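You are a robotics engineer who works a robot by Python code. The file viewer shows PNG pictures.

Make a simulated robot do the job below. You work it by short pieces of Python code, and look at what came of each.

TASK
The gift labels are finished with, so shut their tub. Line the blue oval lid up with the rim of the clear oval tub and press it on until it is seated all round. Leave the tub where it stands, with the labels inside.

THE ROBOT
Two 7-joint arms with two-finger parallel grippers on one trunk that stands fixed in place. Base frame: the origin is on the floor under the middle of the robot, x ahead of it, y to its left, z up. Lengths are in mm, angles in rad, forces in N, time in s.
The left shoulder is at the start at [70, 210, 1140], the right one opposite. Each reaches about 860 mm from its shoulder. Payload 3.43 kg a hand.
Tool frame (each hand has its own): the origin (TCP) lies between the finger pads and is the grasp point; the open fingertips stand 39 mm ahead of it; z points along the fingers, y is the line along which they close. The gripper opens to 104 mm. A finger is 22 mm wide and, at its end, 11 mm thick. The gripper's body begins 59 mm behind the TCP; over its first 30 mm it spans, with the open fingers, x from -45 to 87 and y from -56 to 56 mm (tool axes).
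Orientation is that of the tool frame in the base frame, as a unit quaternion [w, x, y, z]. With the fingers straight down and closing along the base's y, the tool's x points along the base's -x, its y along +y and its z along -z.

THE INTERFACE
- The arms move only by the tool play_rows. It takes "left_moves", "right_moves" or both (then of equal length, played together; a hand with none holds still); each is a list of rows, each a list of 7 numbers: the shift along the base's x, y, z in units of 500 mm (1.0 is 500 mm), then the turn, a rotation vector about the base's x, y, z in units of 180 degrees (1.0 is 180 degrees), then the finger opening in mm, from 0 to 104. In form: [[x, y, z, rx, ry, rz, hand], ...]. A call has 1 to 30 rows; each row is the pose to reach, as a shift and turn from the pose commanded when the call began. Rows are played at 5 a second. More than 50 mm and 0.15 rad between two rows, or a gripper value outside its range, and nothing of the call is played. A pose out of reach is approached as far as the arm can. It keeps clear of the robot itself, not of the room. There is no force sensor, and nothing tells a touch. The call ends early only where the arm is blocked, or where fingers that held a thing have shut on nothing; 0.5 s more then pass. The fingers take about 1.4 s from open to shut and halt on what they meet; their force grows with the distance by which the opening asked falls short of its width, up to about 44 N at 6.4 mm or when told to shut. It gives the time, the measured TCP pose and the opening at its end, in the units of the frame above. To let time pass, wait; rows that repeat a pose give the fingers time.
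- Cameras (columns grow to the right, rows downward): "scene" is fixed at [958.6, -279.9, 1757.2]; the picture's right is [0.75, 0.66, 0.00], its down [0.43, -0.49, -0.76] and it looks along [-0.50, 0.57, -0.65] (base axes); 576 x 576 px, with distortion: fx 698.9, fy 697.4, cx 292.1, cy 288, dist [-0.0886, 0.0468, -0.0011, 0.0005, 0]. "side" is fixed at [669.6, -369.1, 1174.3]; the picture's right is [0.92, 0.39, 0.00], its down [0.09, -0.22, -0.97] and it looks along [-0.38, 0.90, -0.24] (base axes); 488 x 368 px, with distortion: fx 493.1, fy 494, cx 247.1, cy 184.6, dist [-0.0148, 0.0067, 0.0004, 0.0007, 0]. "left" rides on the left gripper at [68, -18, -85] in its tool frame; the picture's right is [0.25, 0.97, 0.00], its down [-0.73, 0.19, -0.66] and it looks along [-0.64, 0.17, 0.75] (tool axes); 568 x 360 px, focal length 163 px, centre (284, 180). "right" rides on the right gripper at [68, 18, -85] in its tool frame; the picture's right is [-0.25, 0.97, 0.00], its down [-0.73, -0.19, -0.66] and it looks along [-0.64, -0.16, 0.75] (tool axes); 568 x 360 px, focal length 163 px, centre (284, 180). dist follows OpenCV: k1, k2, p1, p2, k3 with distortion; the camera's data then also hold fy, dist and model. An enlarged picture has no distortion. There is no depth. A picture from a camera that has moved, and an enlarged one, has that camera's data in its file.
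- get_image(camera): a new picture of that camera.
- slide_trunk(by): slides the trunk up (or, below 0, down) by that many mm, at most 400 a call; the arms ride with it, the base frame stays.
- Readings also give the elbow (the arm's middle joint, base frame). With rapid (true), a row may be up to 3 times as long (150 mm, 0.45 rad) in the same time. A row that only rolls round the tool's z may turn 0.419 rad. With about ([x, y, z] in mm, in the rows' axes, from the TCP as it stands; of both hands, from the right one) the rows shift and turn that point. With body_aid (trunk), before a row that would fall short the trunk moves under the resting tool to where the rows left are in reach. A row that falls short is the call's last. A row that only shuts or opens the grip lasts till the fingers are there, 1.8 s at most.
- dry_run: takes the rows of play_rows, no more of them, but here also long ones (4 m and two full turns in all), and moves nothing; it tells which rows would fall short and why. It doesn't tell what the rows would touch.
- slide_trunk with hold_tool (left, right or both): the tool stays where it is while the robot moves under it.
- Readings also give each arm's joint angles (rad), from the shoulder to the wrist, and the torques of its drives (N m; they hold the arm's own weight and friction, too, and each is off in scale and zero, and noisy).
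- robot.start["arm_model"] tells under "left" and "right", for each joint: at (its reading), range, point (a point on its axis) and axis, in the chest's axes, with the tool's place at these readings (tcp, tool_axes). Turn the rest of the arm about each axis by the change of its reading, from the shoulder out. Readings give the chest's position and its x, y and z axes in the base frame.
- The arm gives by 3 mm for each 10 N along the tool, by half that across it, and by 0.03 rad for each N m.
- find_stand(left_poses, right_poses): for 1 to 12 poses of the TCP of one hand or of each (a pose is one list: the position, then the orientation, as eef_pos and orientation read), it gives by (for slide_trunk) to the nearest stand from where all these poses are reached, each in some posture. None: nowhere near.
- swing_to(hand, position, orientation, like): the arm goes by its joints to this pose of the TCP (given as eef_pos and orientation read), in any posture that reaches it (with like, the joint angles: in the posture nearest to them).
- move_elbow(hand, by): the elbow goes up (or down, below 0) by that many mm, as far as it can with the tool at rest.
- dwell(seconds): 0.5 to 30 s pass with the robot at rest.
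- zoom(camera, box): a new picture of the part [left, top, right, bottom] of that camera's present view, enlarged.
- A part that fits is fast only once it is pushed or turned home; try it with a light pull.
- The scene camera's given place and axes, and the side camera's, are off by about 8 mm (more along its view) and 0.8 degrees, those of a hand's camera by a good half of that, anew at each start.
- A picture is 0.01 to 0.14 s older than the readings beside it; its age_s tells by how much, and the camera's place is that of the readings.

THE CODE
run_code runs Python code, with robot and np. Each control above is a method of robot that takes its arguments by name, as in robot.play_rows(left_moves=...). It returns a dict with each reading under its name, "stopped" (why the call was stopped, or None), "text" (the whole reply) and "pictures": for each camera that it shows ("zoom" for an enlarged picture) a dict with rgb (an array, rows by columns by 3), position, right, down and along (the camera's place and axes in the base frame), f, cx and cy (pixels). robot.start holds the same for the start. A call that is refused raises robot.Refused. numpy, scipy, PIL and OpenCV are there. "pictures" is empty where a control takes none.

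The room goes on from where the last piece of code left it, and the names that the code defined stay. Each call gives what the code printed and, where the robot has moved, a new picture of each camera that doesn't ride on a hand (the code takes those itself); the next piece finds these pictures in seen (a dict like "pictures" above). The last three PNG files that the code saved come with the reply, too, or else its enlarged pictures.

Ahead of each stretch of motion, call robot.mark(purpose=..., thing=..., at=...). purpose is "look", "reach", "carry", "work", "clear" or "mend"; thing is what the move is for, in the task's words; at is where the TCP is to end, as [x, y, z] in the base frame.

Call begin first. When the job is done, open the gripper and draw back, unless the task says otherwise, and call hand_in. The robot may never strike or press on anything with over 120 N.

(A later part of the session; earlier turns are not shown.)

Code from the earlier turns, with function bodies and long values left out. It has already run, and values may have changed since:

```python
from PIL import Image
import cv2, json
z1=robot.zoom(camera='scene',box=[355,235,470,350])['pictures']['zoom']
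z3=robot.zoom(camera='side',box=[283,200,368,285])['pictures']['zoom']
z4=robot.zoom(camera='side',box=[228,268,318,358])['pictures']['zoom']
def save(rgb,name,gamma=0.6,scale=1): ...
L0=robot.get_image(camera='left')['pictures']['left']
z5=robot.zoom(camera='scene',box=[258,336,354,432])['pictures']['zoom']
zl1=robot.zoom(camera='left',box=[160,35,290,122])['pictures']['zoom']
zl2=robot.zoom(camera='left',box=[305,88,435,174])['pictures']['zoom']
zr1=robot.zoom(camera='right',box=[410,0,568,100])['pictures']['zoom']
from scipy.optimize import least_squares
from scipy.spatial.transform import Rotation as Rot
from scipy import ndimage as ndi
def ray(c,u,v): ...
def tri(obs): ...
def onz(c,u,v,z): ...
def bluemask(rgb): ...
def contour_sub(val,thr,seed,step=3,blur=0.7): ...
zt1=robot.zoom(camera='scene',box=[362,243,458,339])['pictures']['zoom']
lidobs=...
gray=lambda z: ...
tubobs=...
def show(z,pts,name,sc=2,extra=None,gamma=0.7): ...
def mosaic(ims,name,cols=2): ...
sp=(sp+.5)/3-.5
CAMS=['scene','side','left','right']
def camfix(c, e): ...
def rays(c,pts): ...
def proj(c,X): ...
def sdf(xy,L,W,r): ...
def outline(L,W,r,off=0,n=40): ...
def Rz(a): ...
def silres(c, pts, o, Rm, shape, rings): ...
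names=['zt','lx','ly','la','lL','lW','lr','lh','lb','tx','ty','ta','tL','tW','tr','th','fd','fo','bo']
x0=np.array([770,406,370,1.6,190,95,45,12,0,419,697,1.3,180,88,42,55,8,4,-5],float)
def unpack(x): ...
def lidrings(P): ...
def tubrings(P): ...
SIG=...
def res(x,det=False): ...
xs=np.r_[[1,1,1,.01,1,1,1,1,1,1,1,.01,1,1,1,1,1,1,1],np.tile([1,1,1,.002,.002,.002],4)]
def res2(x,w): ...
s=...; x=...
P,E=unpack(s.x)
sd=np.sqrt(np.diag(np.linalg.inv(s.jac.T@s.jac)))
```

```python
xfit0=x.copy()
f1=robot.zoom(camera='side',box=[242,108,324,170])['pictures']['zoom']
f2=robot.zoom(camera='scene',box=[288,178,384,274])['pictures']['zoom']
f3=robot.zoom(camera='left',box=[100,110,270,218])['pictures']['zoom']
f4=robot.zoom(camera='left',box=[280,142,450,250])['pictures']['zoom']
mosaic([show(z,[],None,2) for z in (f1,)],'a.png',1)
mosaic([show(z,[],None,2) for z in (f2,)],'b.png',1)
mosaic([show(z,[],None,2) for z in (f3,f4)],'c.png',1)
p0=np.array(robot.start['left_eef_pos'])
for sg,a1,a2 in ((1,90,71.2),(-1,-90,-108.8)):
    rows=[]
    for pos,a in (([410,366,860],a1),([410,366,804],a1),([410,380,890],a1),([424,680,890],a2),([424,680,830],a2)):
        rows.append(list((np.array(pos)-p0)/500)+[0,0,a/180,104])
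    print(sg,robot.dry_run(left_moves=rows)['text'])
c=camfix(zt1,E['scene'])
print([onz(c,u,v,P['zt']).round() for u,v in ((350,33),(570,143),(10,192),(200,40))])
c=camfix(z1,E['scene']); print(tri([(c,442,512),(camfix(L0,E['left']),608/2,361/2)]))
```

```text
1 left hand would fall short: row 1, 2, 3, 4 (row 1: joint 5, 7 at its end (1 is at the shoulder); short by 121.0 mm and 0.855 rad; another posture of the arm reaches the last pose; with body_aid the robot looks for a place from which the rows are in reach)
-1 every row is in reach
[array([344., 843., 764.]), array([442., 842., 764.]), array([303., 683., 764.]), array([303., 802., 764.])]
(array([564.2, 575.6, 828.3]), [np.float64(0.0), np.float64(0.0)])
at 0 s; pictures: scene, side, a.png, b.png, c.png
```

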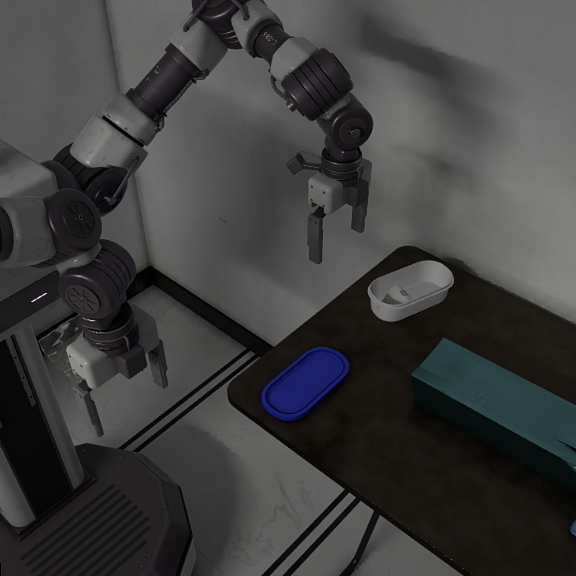

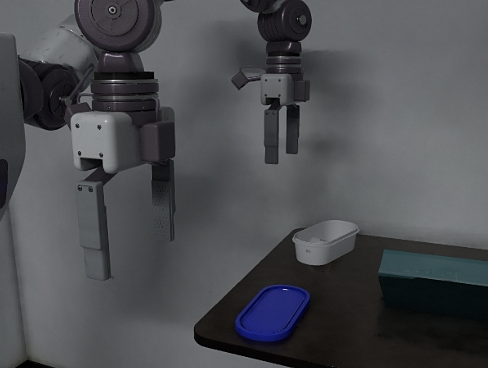

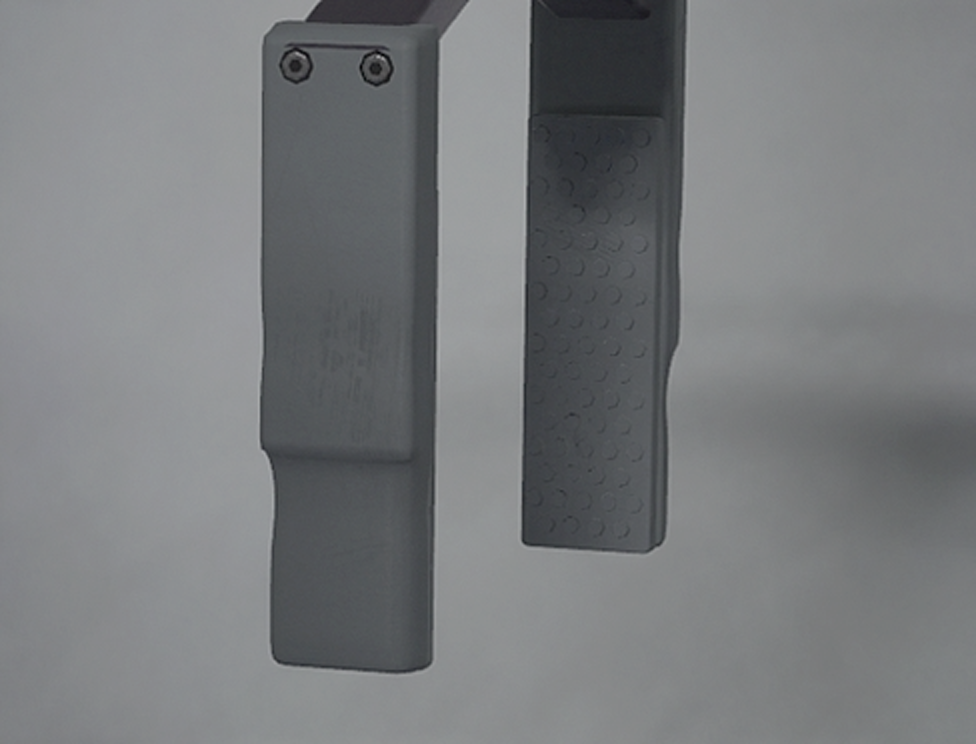

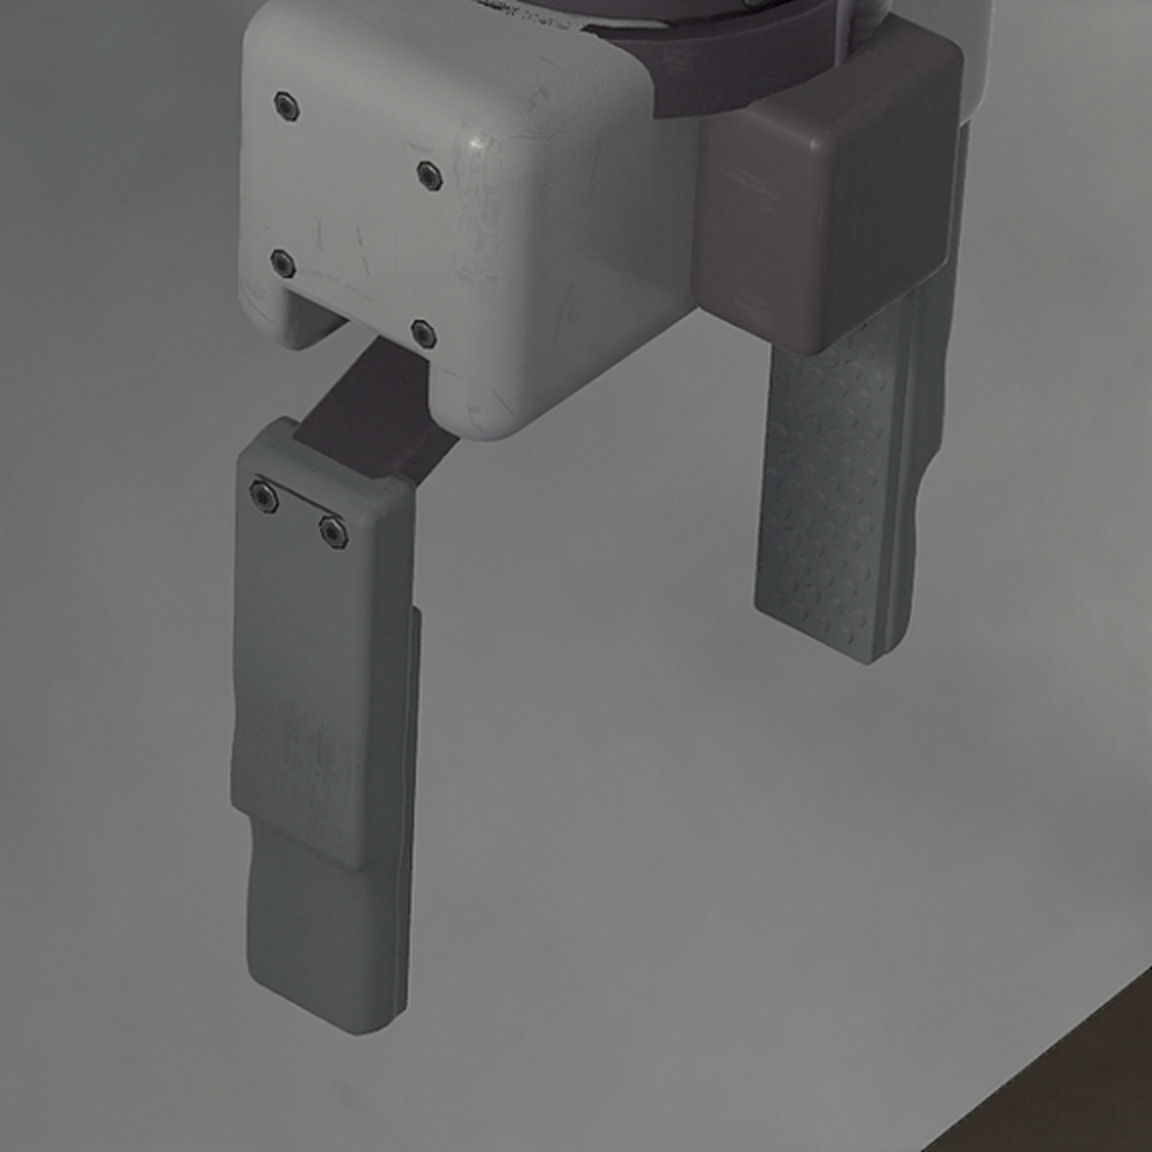

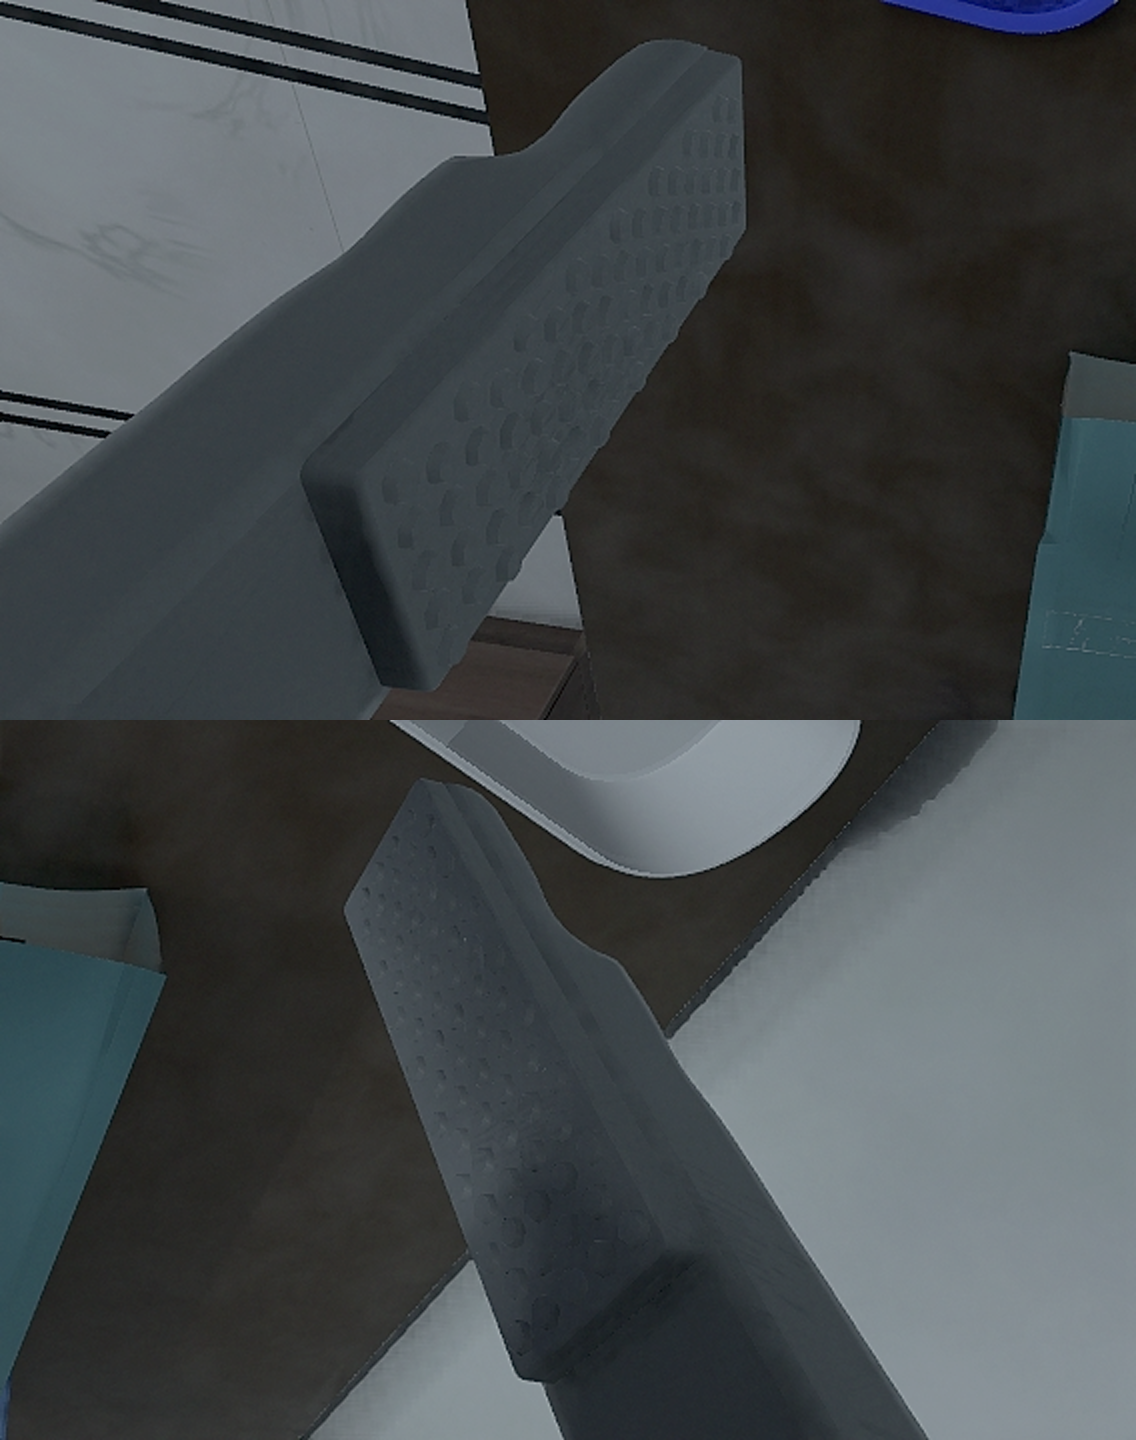

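```python
g1=robot.zoom(camera='side',box=[60,130,190,228])['pictures']['zoom']
g2=robot.zoom(camera='side',box=[240,75,322,137])['pictures']['zoom']
g3=robot.zoom(camera='left',box=[50,180,210,281])['pictures']['zoom']
g4=robot.zoom(camera='left',box=[310,200,470,301])['pictures']['zoom']
mosaic([show(z,[],None,2,gamma=.55) for z in (g1,g2)],'a.png',1)
mosaic([show(z,[],None,2,gamma=.55) for z in (g3,g4)],'b.png',1)
```

```text
at 0 s; pictures: a.png, b.png
```

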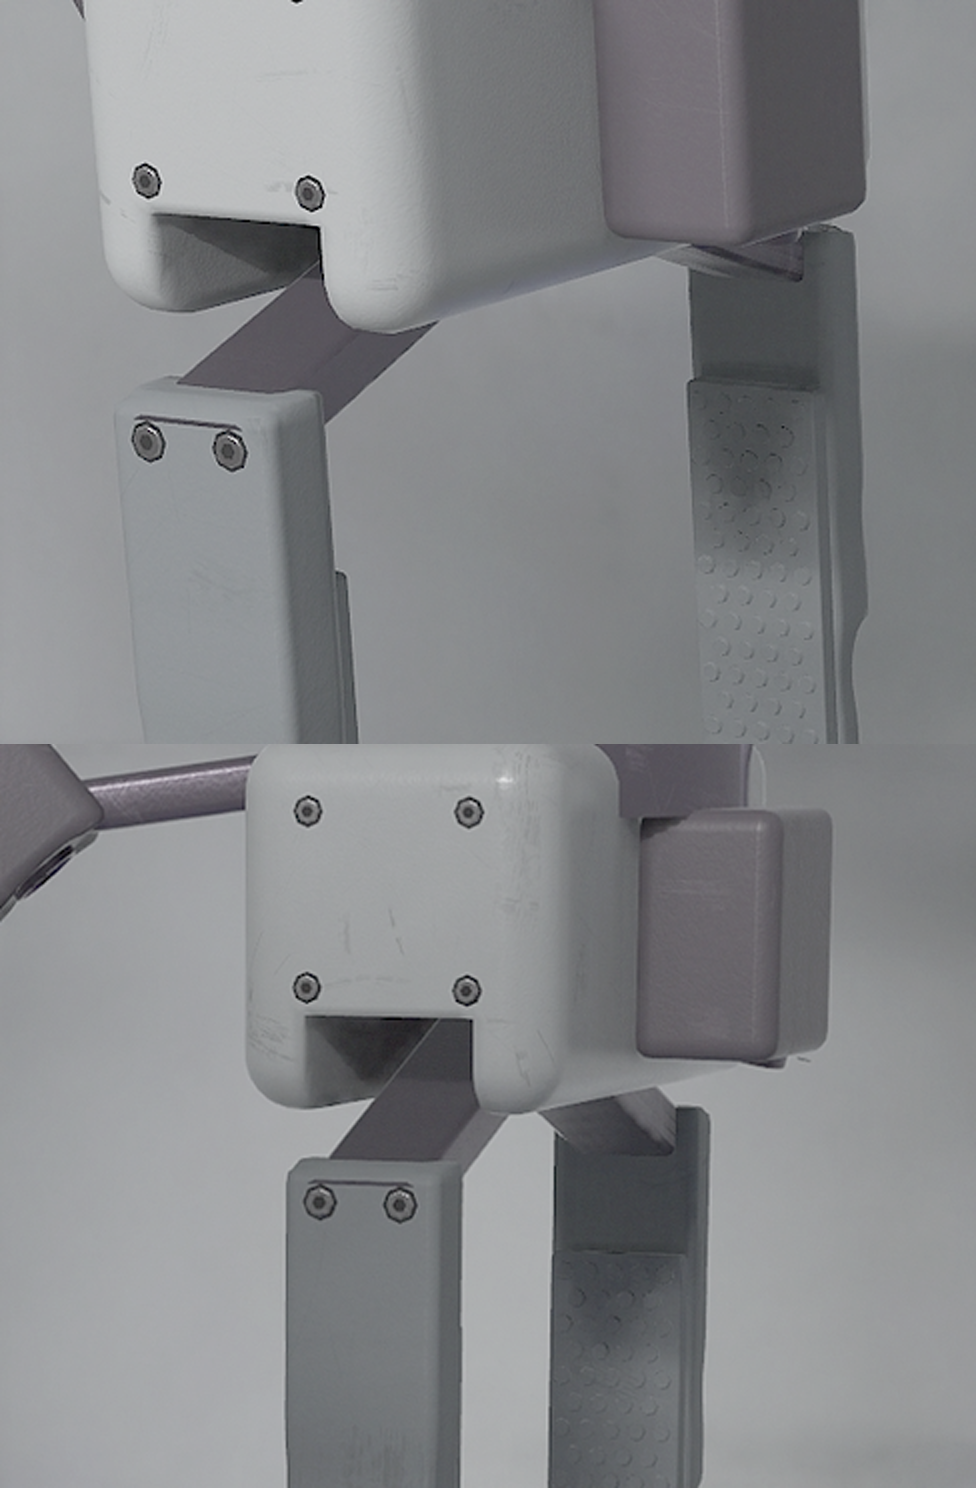

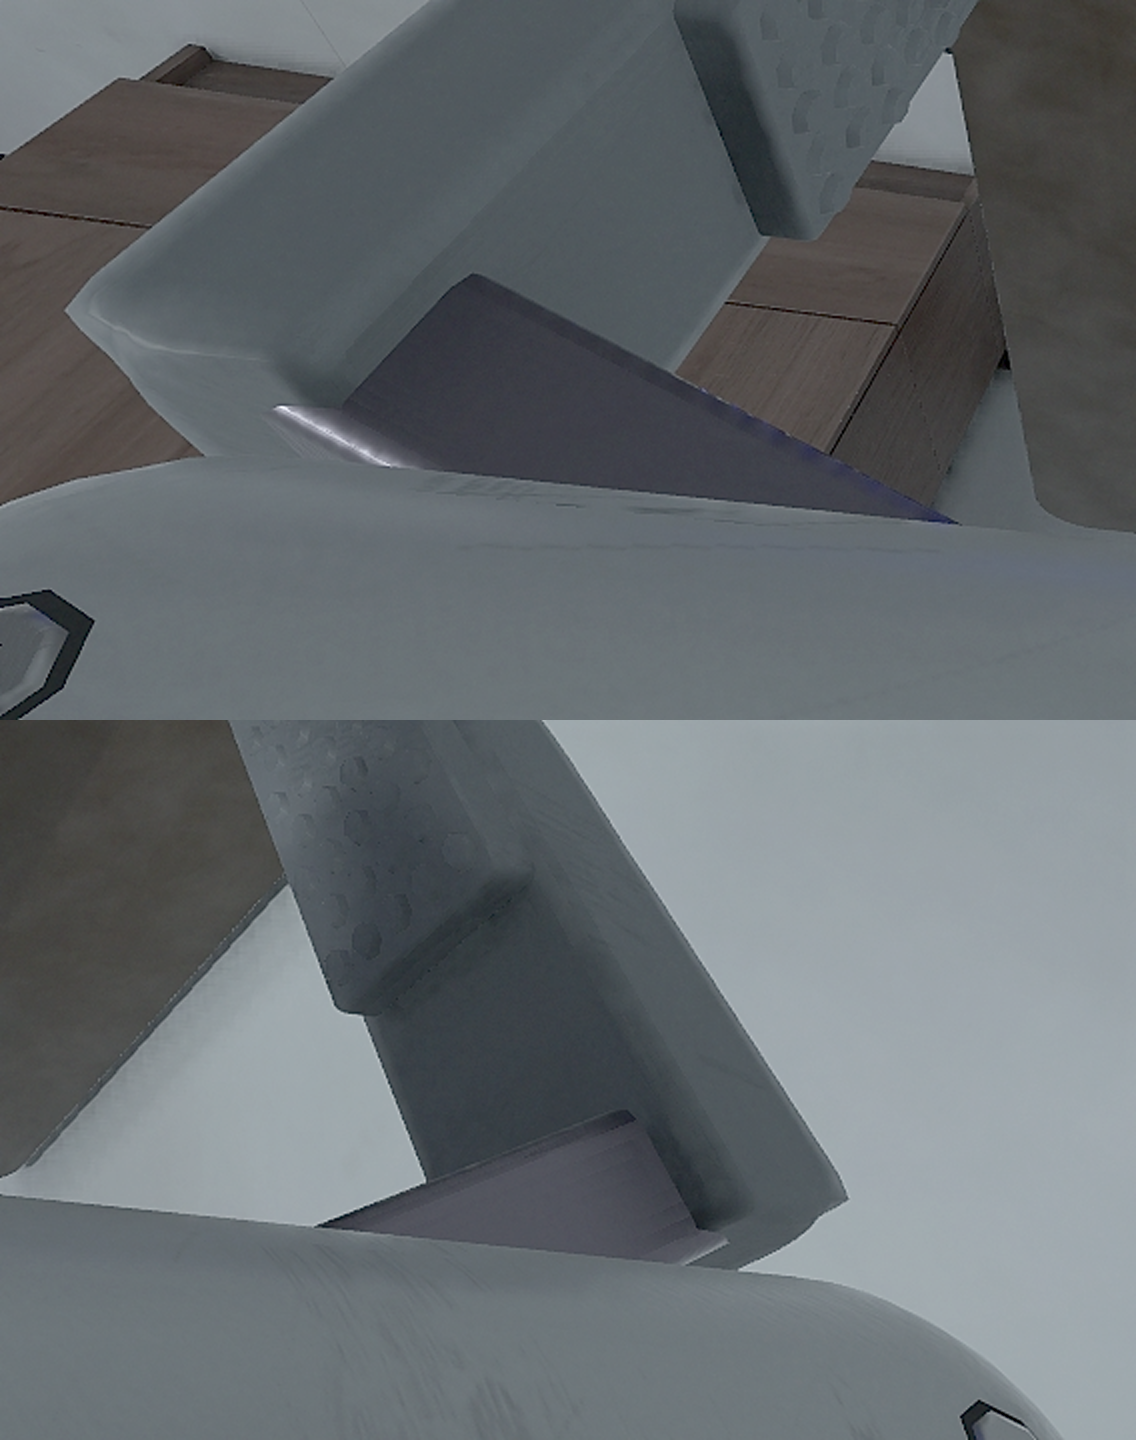

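```python
def px(u,v,sc=2,ou=0,ov=0): return np.array([(u-ou+.5)/sc-.5,(v-ov+.5)/sc-.5])
def linkang(c,a,b):
    p,d=rays(c,np.array([a,b]));n=np.cross(d[0],d[1]);t=np.cross(n,[1,0,0]);return np.degrees(np.arctan2(abs(t[1]),abs(t[2])))
print(linkang(g1,px(180,378),px(318,262)),linkang(g1,px(328,421),px(436,324)),linkang(g2,px(332,1156,ov=744),px(440,1021,ov=744)),linkang(g3,px(480,275),px(955,521)),linkang(g4,px(318,1225,ov=720),px(620,1110,ov=720)))
def pose(r,h='left'):
    q=r[h+'_orientation'];return np.array(r[h+'_eef_pos'],float),Rot.from_quat([q[1],q[2],q[3],q[0]]).as_matrix()
p0,Rt0=pose(robot.start);print(robot.start['left_orientation'])
for nm,c,k in (('f1',f1,'side'),('f2',f2,'scene'),('f3',f3,'left'),('f4',f4,'left')):
    for X in ([11,52,39],[-11,52,39],[11,-52,39],[-11,-52,39]):
        print(nm,X,((proj(camfix(c,E[k]),p0+Rt0@X)+.5)*2-.5).round(),((proj(c,p0+Rt0@X)+.5)*2-.5).round())
```

```text
70.57312212955395 70.61655364385408 70.28635493913902 70.52617404275396 69.94294747963717
[0.0, -0.001, 1.0, -0.001]
f1 [11, 52, 39] [[517. 556.]] [[519. 507.]]
f1 [-11, 52, 39] [[646. 564.]] [[649. 516.]]
f1 [11, -52, 39] [[295. 666.]] [[295. 616.]]
f1 [-11, -52, 39] [[437. 677.]] [[437. 627.]]
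f2 [11, 52, 39] [[752. 601.]] [[690. 785.]]
f2 [-11, 52, 39] [[871. 660.]] [[808. 844.]]
f2 [11, -52, 39] [[299. 934.]] [[ 236. 1115.]]
f2 [-11, -52, 39] [[420. 999.]] [[ 356. 1181.]]
f3 [11, 52, 39] [[1640.  258.]] [[1651.  254.]]
f3 [-11, 52, 39] [[1563.  392.]] [[1574.  386.]]
f3 [11, -52, 39] [[796.  52.]] [[823.  51.]]
f3 [-11, -52, 39] [[796. 225.]] [[821. 221.]]
f4 [11, 52, 39] [[440.  45.]] [[451.  40.]]
f4 [-11, 52, 39] [[363. 178.]] [[374. 172.]]
f4 [11, -52, 39] [[-404. -161.]] [[-377. -162.]]
f4 [-11, -52, 39] [[-404.   11.]] [[-379.    7.]]
at 0 s; pictures: none, as the robot has not moved
```

```python
Rdown=np.diag([-1.,1,-1])
cmd={'p':p0.copy(),'R':Rt0.copy(),'w':104.}
def rows_for(poses):
    return [list((np.array(p)-cmd['p'])/500)+list(Rot.from_matrix(R@cmd['R'].T).as_rotvec()/np.pi)+[float(w)] for p,R,w in poses]
def play(poses):
    r=robot.play_rows(left_moves=[[float(v) for v in row] for row in rows_for(poses)])
    cmd.update(p=np.array(poses[-1][0],float),R=poses[-1][1],w=poses[-1][2])
    p,R=pose(r)
    print('stopped',r['stopped'],'t',r['time_s'],'pos',p,'err',(p-cmd['p']).round(1),'rot err',Rot.from_matrix(R@cmd['R'].T).as_rotvec().round(4),'w',r['left_width'],'tq',r['left_joint torques'])
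    return r
def line(p,R,w,n):
    rv=Rot.from_matrix(R@cmd['R'].T).as_rotvec();out=[]
    for t in np.arange(1,n+1)/n:
        s_=t*t*(3-2*t)
        out.append((cmd['p']+(np.array(p)-cmd['p'])*s_,Rot.from_rotvec(rv*s_).as_matrix()@cmd['R'],w))
    return out
Rg=Rz(-np.pi/2)@Rdown
robot.mark(purpose='reach',thing='blue oval lid',at=[410,366,816])
r1=play(line([410,366,850],Rg,100.5,17))
print(r1['text'])
L1=robot.get_image(camera='left')['pictures']['left'];save(L1['rgb'],'a.png',.7,2)
```

```text
stopped None t 4.3 pos [410.1 362.5 850.8] err [ 0.1 -3.5  0.8] rot err [0.     0.     0.0028] w 100.1 tq [14.21, 8.57, 4.72, -1.96, 0.05, -0.08, -0.2]
time_s: 4.3
left_eef_pos: [410.1, 362.5, 850.8]
left_orientation: [0.0, 0.706, 0.708, 0.0]
left_width: 100.1
left_joint angles: [-0.833, 2.347, 0.276, 2.093, -0.73, 0.117, 1.018]
left_joint torques: [14.21, 8.57, 4.72, -1.96, 0.05, -0.08, -0.2]
left_elbow: [277.4, 457.6, 1290.1]
right_eef_pos: [376.6, 26.6, 1021.7]
right_orientation: [-0.001, -0.001, 1.0, -0.001]
right_width: 104.1
right_joint angles: [2.342, 0.045, -1.904, 2.032, -0.951, 0.56, -2.681]
right_joint torques: [12.44, 3.76, 5.03, -6.24, -0.06, 0.03, 0.03]
right_elbow: [332.3, -197.2, 1383.0]
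left joints allow a turn about the tool's z of: [4.014, -1.92]
trunk travel left (down, up): [-634.0, 306.0]
chest position: [4.3, 2.4, 1139.9]
chest axes: [[1.0, 0.0, -0.0035], [0.0, 1.0, -0.0017], [0.0035, 0.0017, 1.0]]
at 4 s; pictures: scene, side, a.png
```

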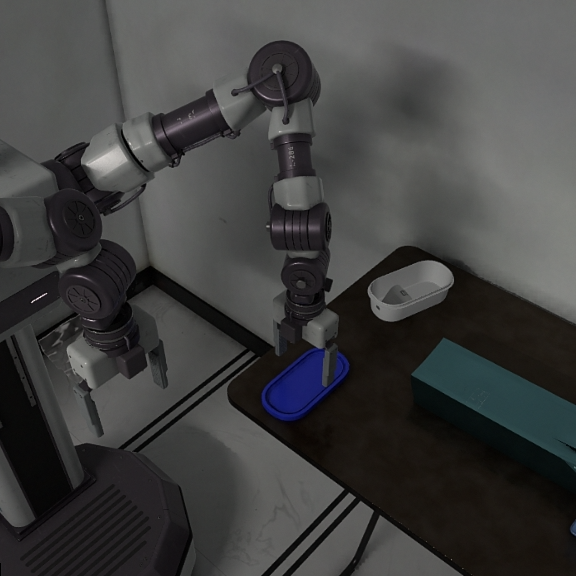

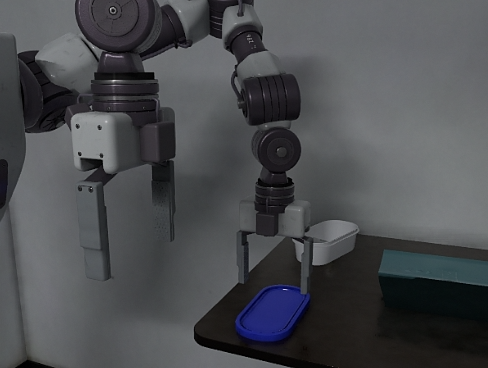

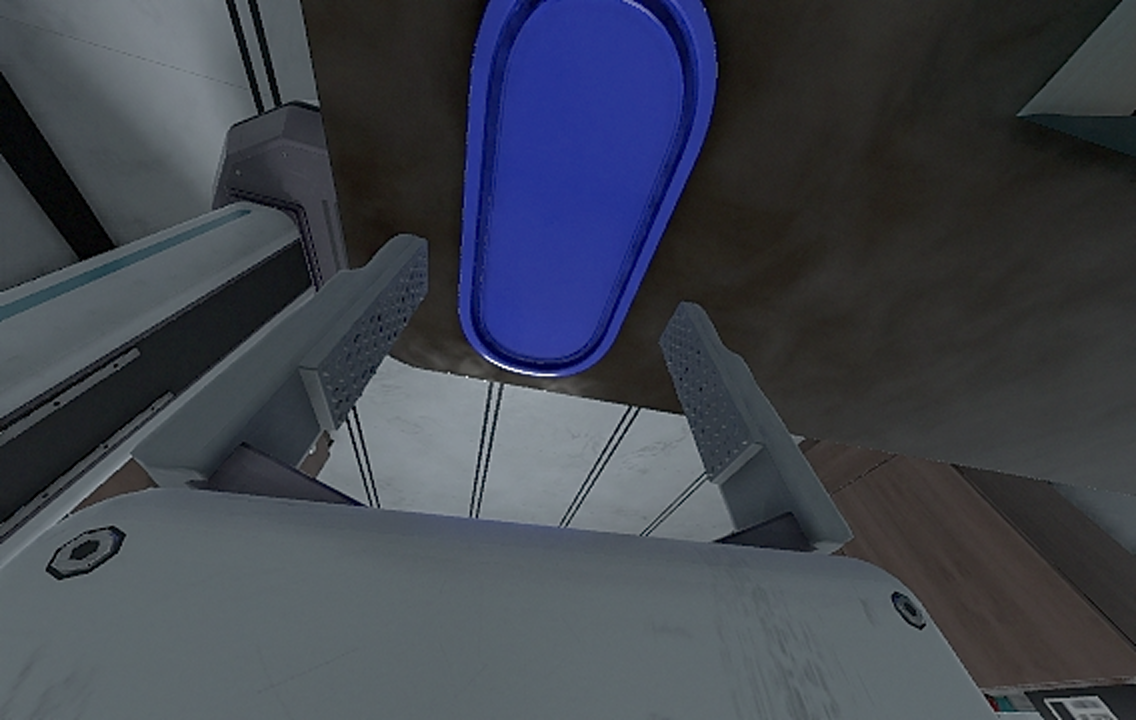

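```python
h1=robot.zoom(camera='side',box=[215,250,340,344])['pictures']['zoom']
h2=robot.zoom(camera='scene',box=[256,328,354,426])['pictures']['zoom']
h3=robot.zoom(camera='left',box=[100,110,270,218])['pictures']['zoom']
h4=robot.zoom(camera='left',box=[280,142,450,250])['pictures']['zoom']
h5=robot.zoom(camera='left',box=[135,0,450,200])['pictures']['zoom']
mosaic([show(z,[],None,2) for z in (h1,)],'a.png',1)
mosaic([show(z,[],None,2) for z in (h2,)],'b.png',1)
mosaic([show(z,[],None,2) for z in (h3,h4)],'c.png',1)
p1,Rt1=pose(r1)
for (p,R,c) in ((p0,Rt0,L0),(p1,Rt1,L1)):
    print((c['position']-p)@R,c['right']@R,c['down']@R,c['along']@R)
```

```text
[ 66.53823652 -19.13652353 -84.76176348] [ 0.2510645   0.96800373 -0.0011355 ] [-0.72927963  0.18842684 -0.65767963] [-0.63643163  0.16593434  0.75326837]
[ 67.14951926 -17.41011383 -85.4       ] [0.2516632  0.96781579 0.0019    ] [-0.72834221  0.19064039 -0.6581    ] [-0.63726732  0.16429792  0.7529    ]
at 4 s; pictures: a.png, b.png, c.png
```

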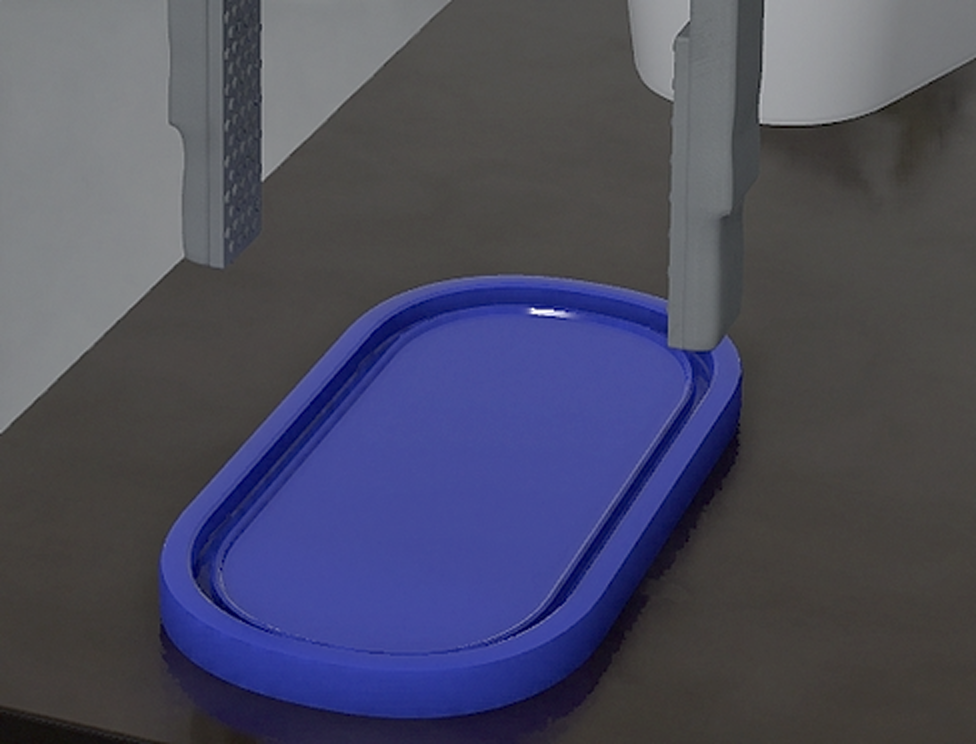

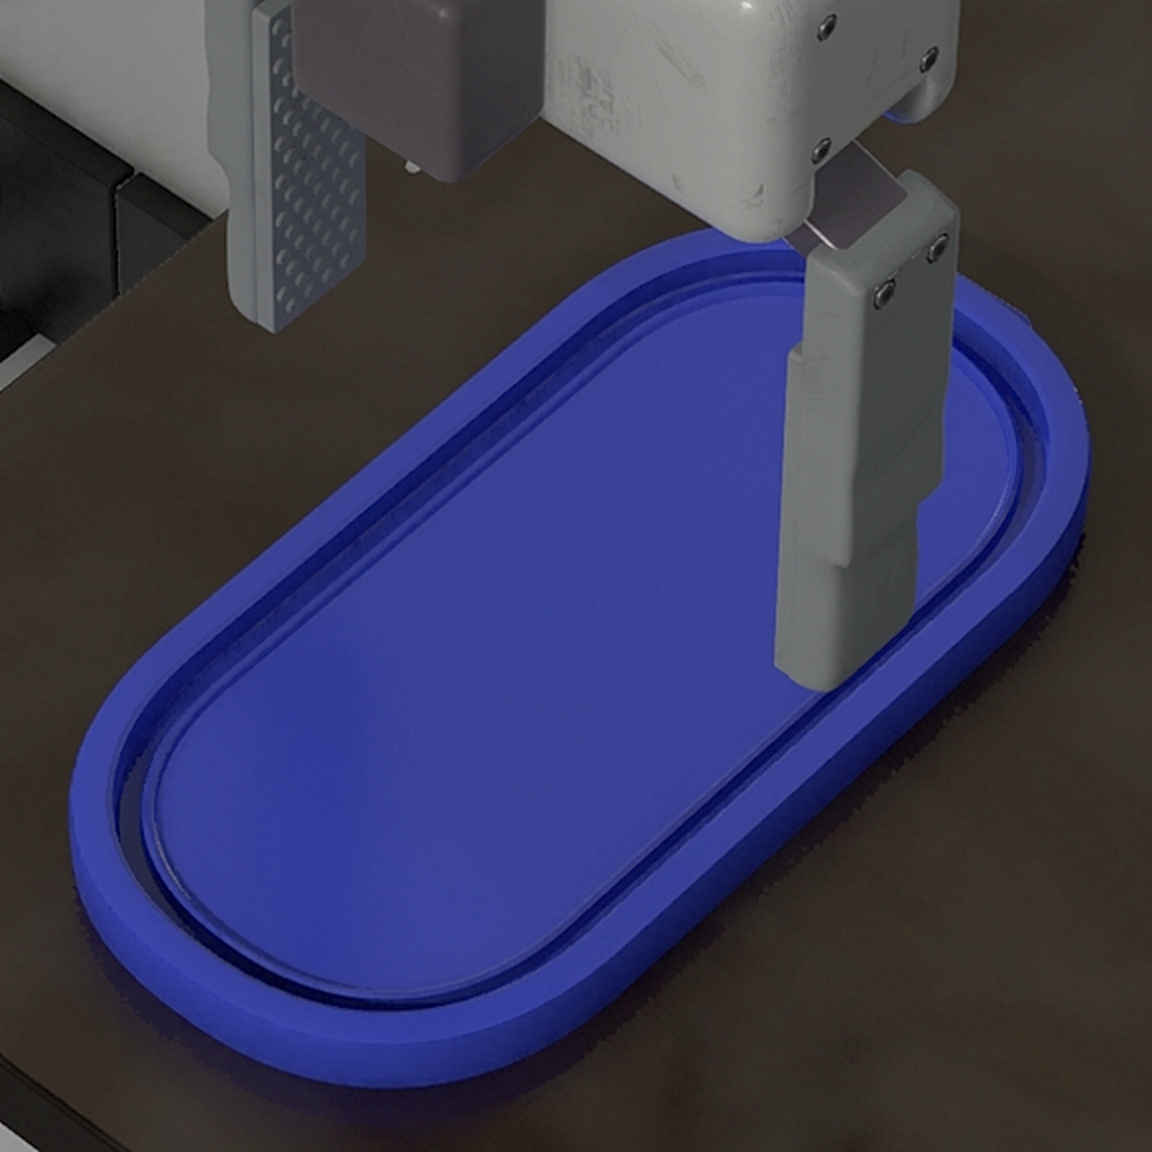

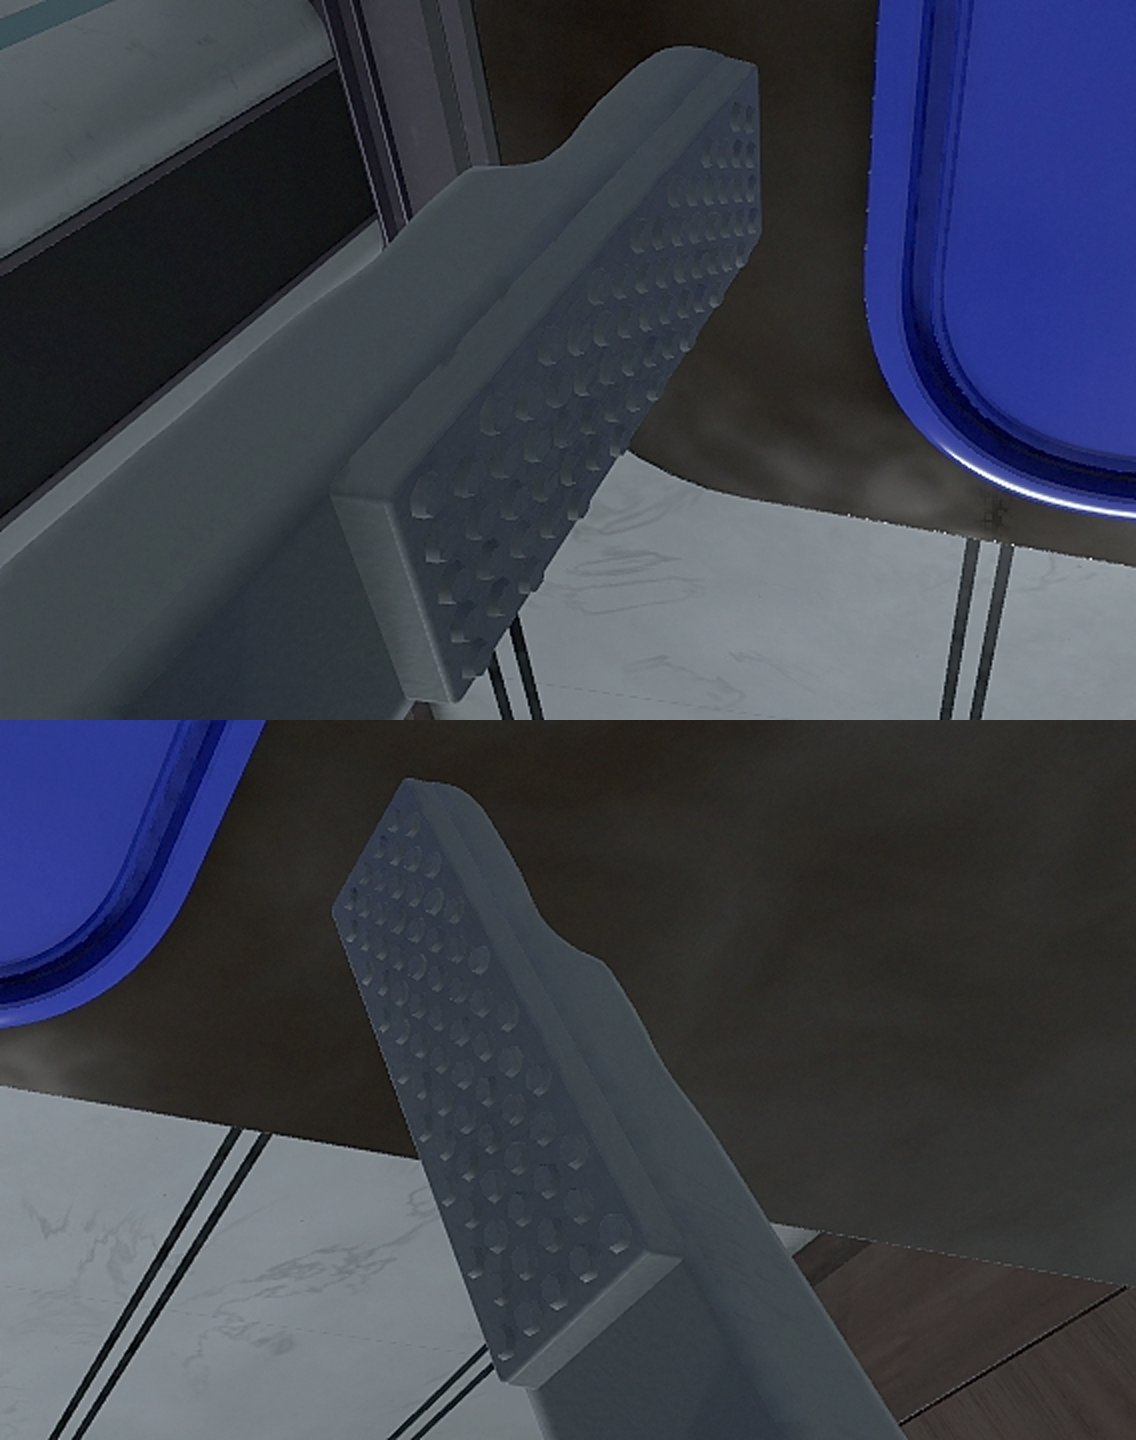

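```python
def ortho(M):
    U,_,Vt=np.linalg.svd(M);return U@Vt
Rc_nom=ortho(np.c_[[0.2513,0.968,0],[-0.729,0.1893,-0.6577],[-0.6366,0.1652,0.7533]]);pc_nom=np.array([67.7,-17.7,-85.])
stops={0:(p0,Rt0,104.,L0),1:(p1,Rt1,100.3,L1)}
corn=[]
def addc(stop,cam,z,lst,ov=0):
    for (sx,sy,top,u,v) in lst: corn.append((stop,cam,z,sx,sy,top,px(u,v,ov=ov)))
addc(0,'side',f1,[(1,1,0,521,546),(-1,1,0,648,553),(1,1,1,528,114),(-1,1,1,660,118)])
addc(0,'scene',f2,[(1,1,0,753,607),(-1,1,0,871,666)])
addc(0,'left',f3,[(1,-1,0,742,58),(-1,-1,0,746,231),(1,-1,1,360,488),(-1,-1,1,434,691)])
addc(0,'left',f4,[(1,1,0,421,777),(-1,1,0,343,910),(1,1,1,668,1250),(-1,1,1,518,1380)],720)
addc(1,'side',h1,[(-1,-1,0,224,268),(1,-1,0,262,232),(-1,1,0,668,346)])
addc(1,'scene',h2,[(-1,-1,0,274,334),(1,-1,0,366,259),(-1,1,0,774,666)])
addc(1,'left',h3,[(1,-1,0,758,64),(-1,-1,0,761,236),(1,-1,1,389,502),(-1,-1,1,457,704)])
addc(1,'left',h4,[(1,1,0,407,777),(-1,1,0,331,911),(1,1,1,648,1252),(-1,1,1,502,1383)],720)
sil=[('lid',0,k,z,p) for k,(z,p) in lidobs.items()]+[('tub',0,k,z,p) for k,(z,p) in tubobs.items()]
sil.append(('lid',1,'left',h5,contour_sub(bluemask(h5['rgb']),35,(280,180))))
# parameters: name -> (value, prior mean, prior sigma, scale)
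PAR={}
def addp(n,v,m,sg,sc): PAR[n]=[np.atleast_1d(np.array(a,float)) for a in (v,m,sg,sc)]
for n,v,sc in zip(names,xfit0,xs): addp(n,v,v,50*sc,sc)
for k in CAMS: addp('E'+k,E[k],np.zeros(6),SIG[k],[1,1,1,.002,.002,.002])
def addstop(i): addp('H%d'%i,np.zeros(7),np.zeros(7),[.9,.9,.9,.002,.002,.002,.3],[1,1,1,.002,.002,.002,1])
addstop(0);addstop(1)
addp('pa',10.5,10.7,.5,1);addp('ptop',-33,-33,5,1);addp('ptip',39,39,.4,1);addp('py',0,0,.7,1);addp('adv',0,0,5,1)
def hand(Q,i):
    p,R,w,_=stops[i];h=Q['H%d'%i];return p+h[:3],Rot.from_rotvec(h[3:6]).as_matrix()@R,w+h[6]
def cam(Q,k,z,i=0):
    if k=='left':
        p,R,w=hand(Q,i);M=R@Rc_nom
        z=dict(z,position=p+R@pc_nom,right=M[:,0],down=M[:,1],along=M[:,2])
    return camfix(z,Q['E'+k])
def objmodel(Q,o,i):
    if o=='lid': return np.array([Q['lx'],Q['ly'],Q['zt']]),Rz(Q['la']),(Q['lL'],Q['lW'],Q['lr']),lidrings(Q)
    if o=='tub': return np.array([Q['tx'],Q['ty'],Q['zt']]),Rz(Q['ta']),(Q['tL'],Q['tW'],Q['tr']),tubrings(Q)
    v=Q[o]
    if o.startswith('held'):
        p,R,w=hand(Q,i);R=R@np.diag([1.,-1,-1])
        return p+R@v[:3],R@Rot.from_rotvec(v[3:]).as_matrix(),(Q['lL'],Q['lW'],Q['lr']),lidrings(Q)
    return v[:3],Rz(v[5])@Rot.from_rotvec([v[3],v[4],0]).as_matrix(),(Q['lL'],Q['lW'],Q['lr']),lidrings(Q)
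def resid(Q,det=False):
    R=[];D={}
    for o,i,k,z,p in sil:
        r=silres(cam(Q,k,z,i),p,*objmodel(Q,o,i));D[o+str(i)+k]=r
        r=np.sign(r)*np.sqrt(2*(np.sqrt(1+r*r)-1))
        R.append(r*np.sqrt(min(1,30/len(p)))/0.6)
    cr=[]
    for i,k,z,sx,sy,top,uv in corn:
        p,Rm,w=hand(Q,i);X=p+Rm@np.array([sx*Q['pa'],sy*(w/2+Q['py']),(Q['ptop'] if top else Q['ptip'])+Q['adv']*(104-stops[i][2])/3.7])
        cr.append(proj(cam(Q,k,z,i),X)[0]-uv)
    D['corn']=np.array(cr);R.append(np.ravel(cr)/1.0)
    for i,(p_,R_,w_,c) in stops.items():
        p,Rm,w=hand(Q,i);R.append((p+Rm@pc_nom-c['position'])/1.2)
    for n,(v,m,sg,sc) in PAR.items(): R.append((Q[n]-m)/sg)
    return D if det else np.concatenate(R)
def solve(verbose=True):
    ks=list(PAR);idx=np.cumsum([0]+[len(PAR[k][0]) for k in ks])
    def un(x): return {k:(x[a] if b-a==1 else x[a:b]) for k,a,b in zip(ks,idx,idx[1:])}
    s=least_squares(lambda x:resid(un(x)),np.concatenate([PAR[k][0] for k in ks]),x_scale=np.concatenate([PAR[k][3] for k in ks]),max_nfev=25)
    Q=un(s.x);S=un(np.sqrt(np.diag(np.linalg.inv(s.jac.T@s.jac))))
    for k in ks:
        PAR[k][0]=np.atleast_1d(Q[k]).copy()
        if verbose: print(k,np.round(Q[k],4),'+-',np.round(S[k],3))
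    print({k:round(float(np.sqrt(np.mean(v**2))),2) for k,v in resid(Q,True).items()},s.cost)
    return Q
np.set_printoptions(suppress=True,linewidth=160)
Q=solve()
```

```text
zt 759.9391 +- 0.854
lx 409.7646 +- 0.561
ly 369.2606 +- 0.559
la 1.571 +- 0.002
lL 191.3521 +- 0.648
lW 95.0794 +- 0.34
lr 43.5983 +- 0.273
lh 9.25 +- 0.169
lb 0.1855 +- 0.108
tx 422.5117 +- 0.713
ty 684.7034 +- 1.101
ta 1.2452 +- 0.002
tL 186.0314 +- 0.773
tW 89.945 +- 0.489
tr 40.9602 +- 0.421
th 52.1661 +- 0.293
fd 8.2788 +- 0.294
fo 3.5679 +- 0.202
bo -7.0162 +- 0.256
Escene [-2.6804 -3.8704  0.9374 -0.0244 -0.0044 -0.0012] +- [2.05  1.802 3.822 0.001 0.002 0.001]
Eside [-0.2167  0.2741 -4.0043  0.0064  0.0001  0.0023] +- [1.552 0.984 2.766 0.001 0.002 0.001]
Eleft [ 4.069  -1.9135  4.6039  0.0007  0.0051 -0.    ] +- [0.201 0.322 0.549 0.001 0.002 0.001]
Eright [ 2.5514  0.4627  0.6068 -0.0007  0.0014 -0.0055] +- [1.353 1.537 1.37  0.004 0.003 0.002]
H0 [ 0.3279 -0.3024 -0.3281  0.      0.0024 -0.0001  0.1853] +- [0.54  0.57  0.586 0.001 0.001 0.001 0.228]
H1 [ 0.1242 -0.5835  0.3123 -0.0017 -0.0001 -0.0003 -0.0897] +- [0.538 0.544 0.61  0.002 0.002 0.002 0.227]
pa 10.6997 +- 0.064
ptop -30.8804 +- 0.464
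ptip 38.9477 +- 0.393
py 1.0405 +- 0.215
adv -0.6877 +- 0.112
{'lid0scene': 0.54, 'lid0side': 0.44, 'lid0left': 0.58, 'lid0right': 0.31, 'tub0scene': 0.55, 'tub0left': 0.38, 'tub0side': 0.56, 'lid1left': 0.69, 'corn': 0.75} 101.80904858812865
at 4 s; pictures: none, as the robot has not moved
```

```python
robot.mark(purpose='reach',thing='blue oval lid',at=[410,369,800])
r2=play(line([409.7,372.5,799.2],Rg,100.5,6))
i1=robot.zoom(camera='side',box=[215,262,340,356])['pictures']['zoom']
i2=robot.zoom(camera='scene',box=[256,333,354,431])['pictures']['zoom']
i3=robot.zoom(camera='left',box=[110,0,460,222])['pictures']['zoom']
show(i1,[],'a.png');show(i2,[],'b.png');show(i3,[],'c.png');
```

```text
stopped None t 6.0 pos [410.  369.5 800.4] err [ 0.3 -3.   1.2] rot err [-0.      0.      0.0028] w 100.1 tq [14.21, 6.7, 4.62, -1.09, 0.16, -0.11, -0.13]
at 6 s; pictures: scene, side, a.png, b.png, c.png
```

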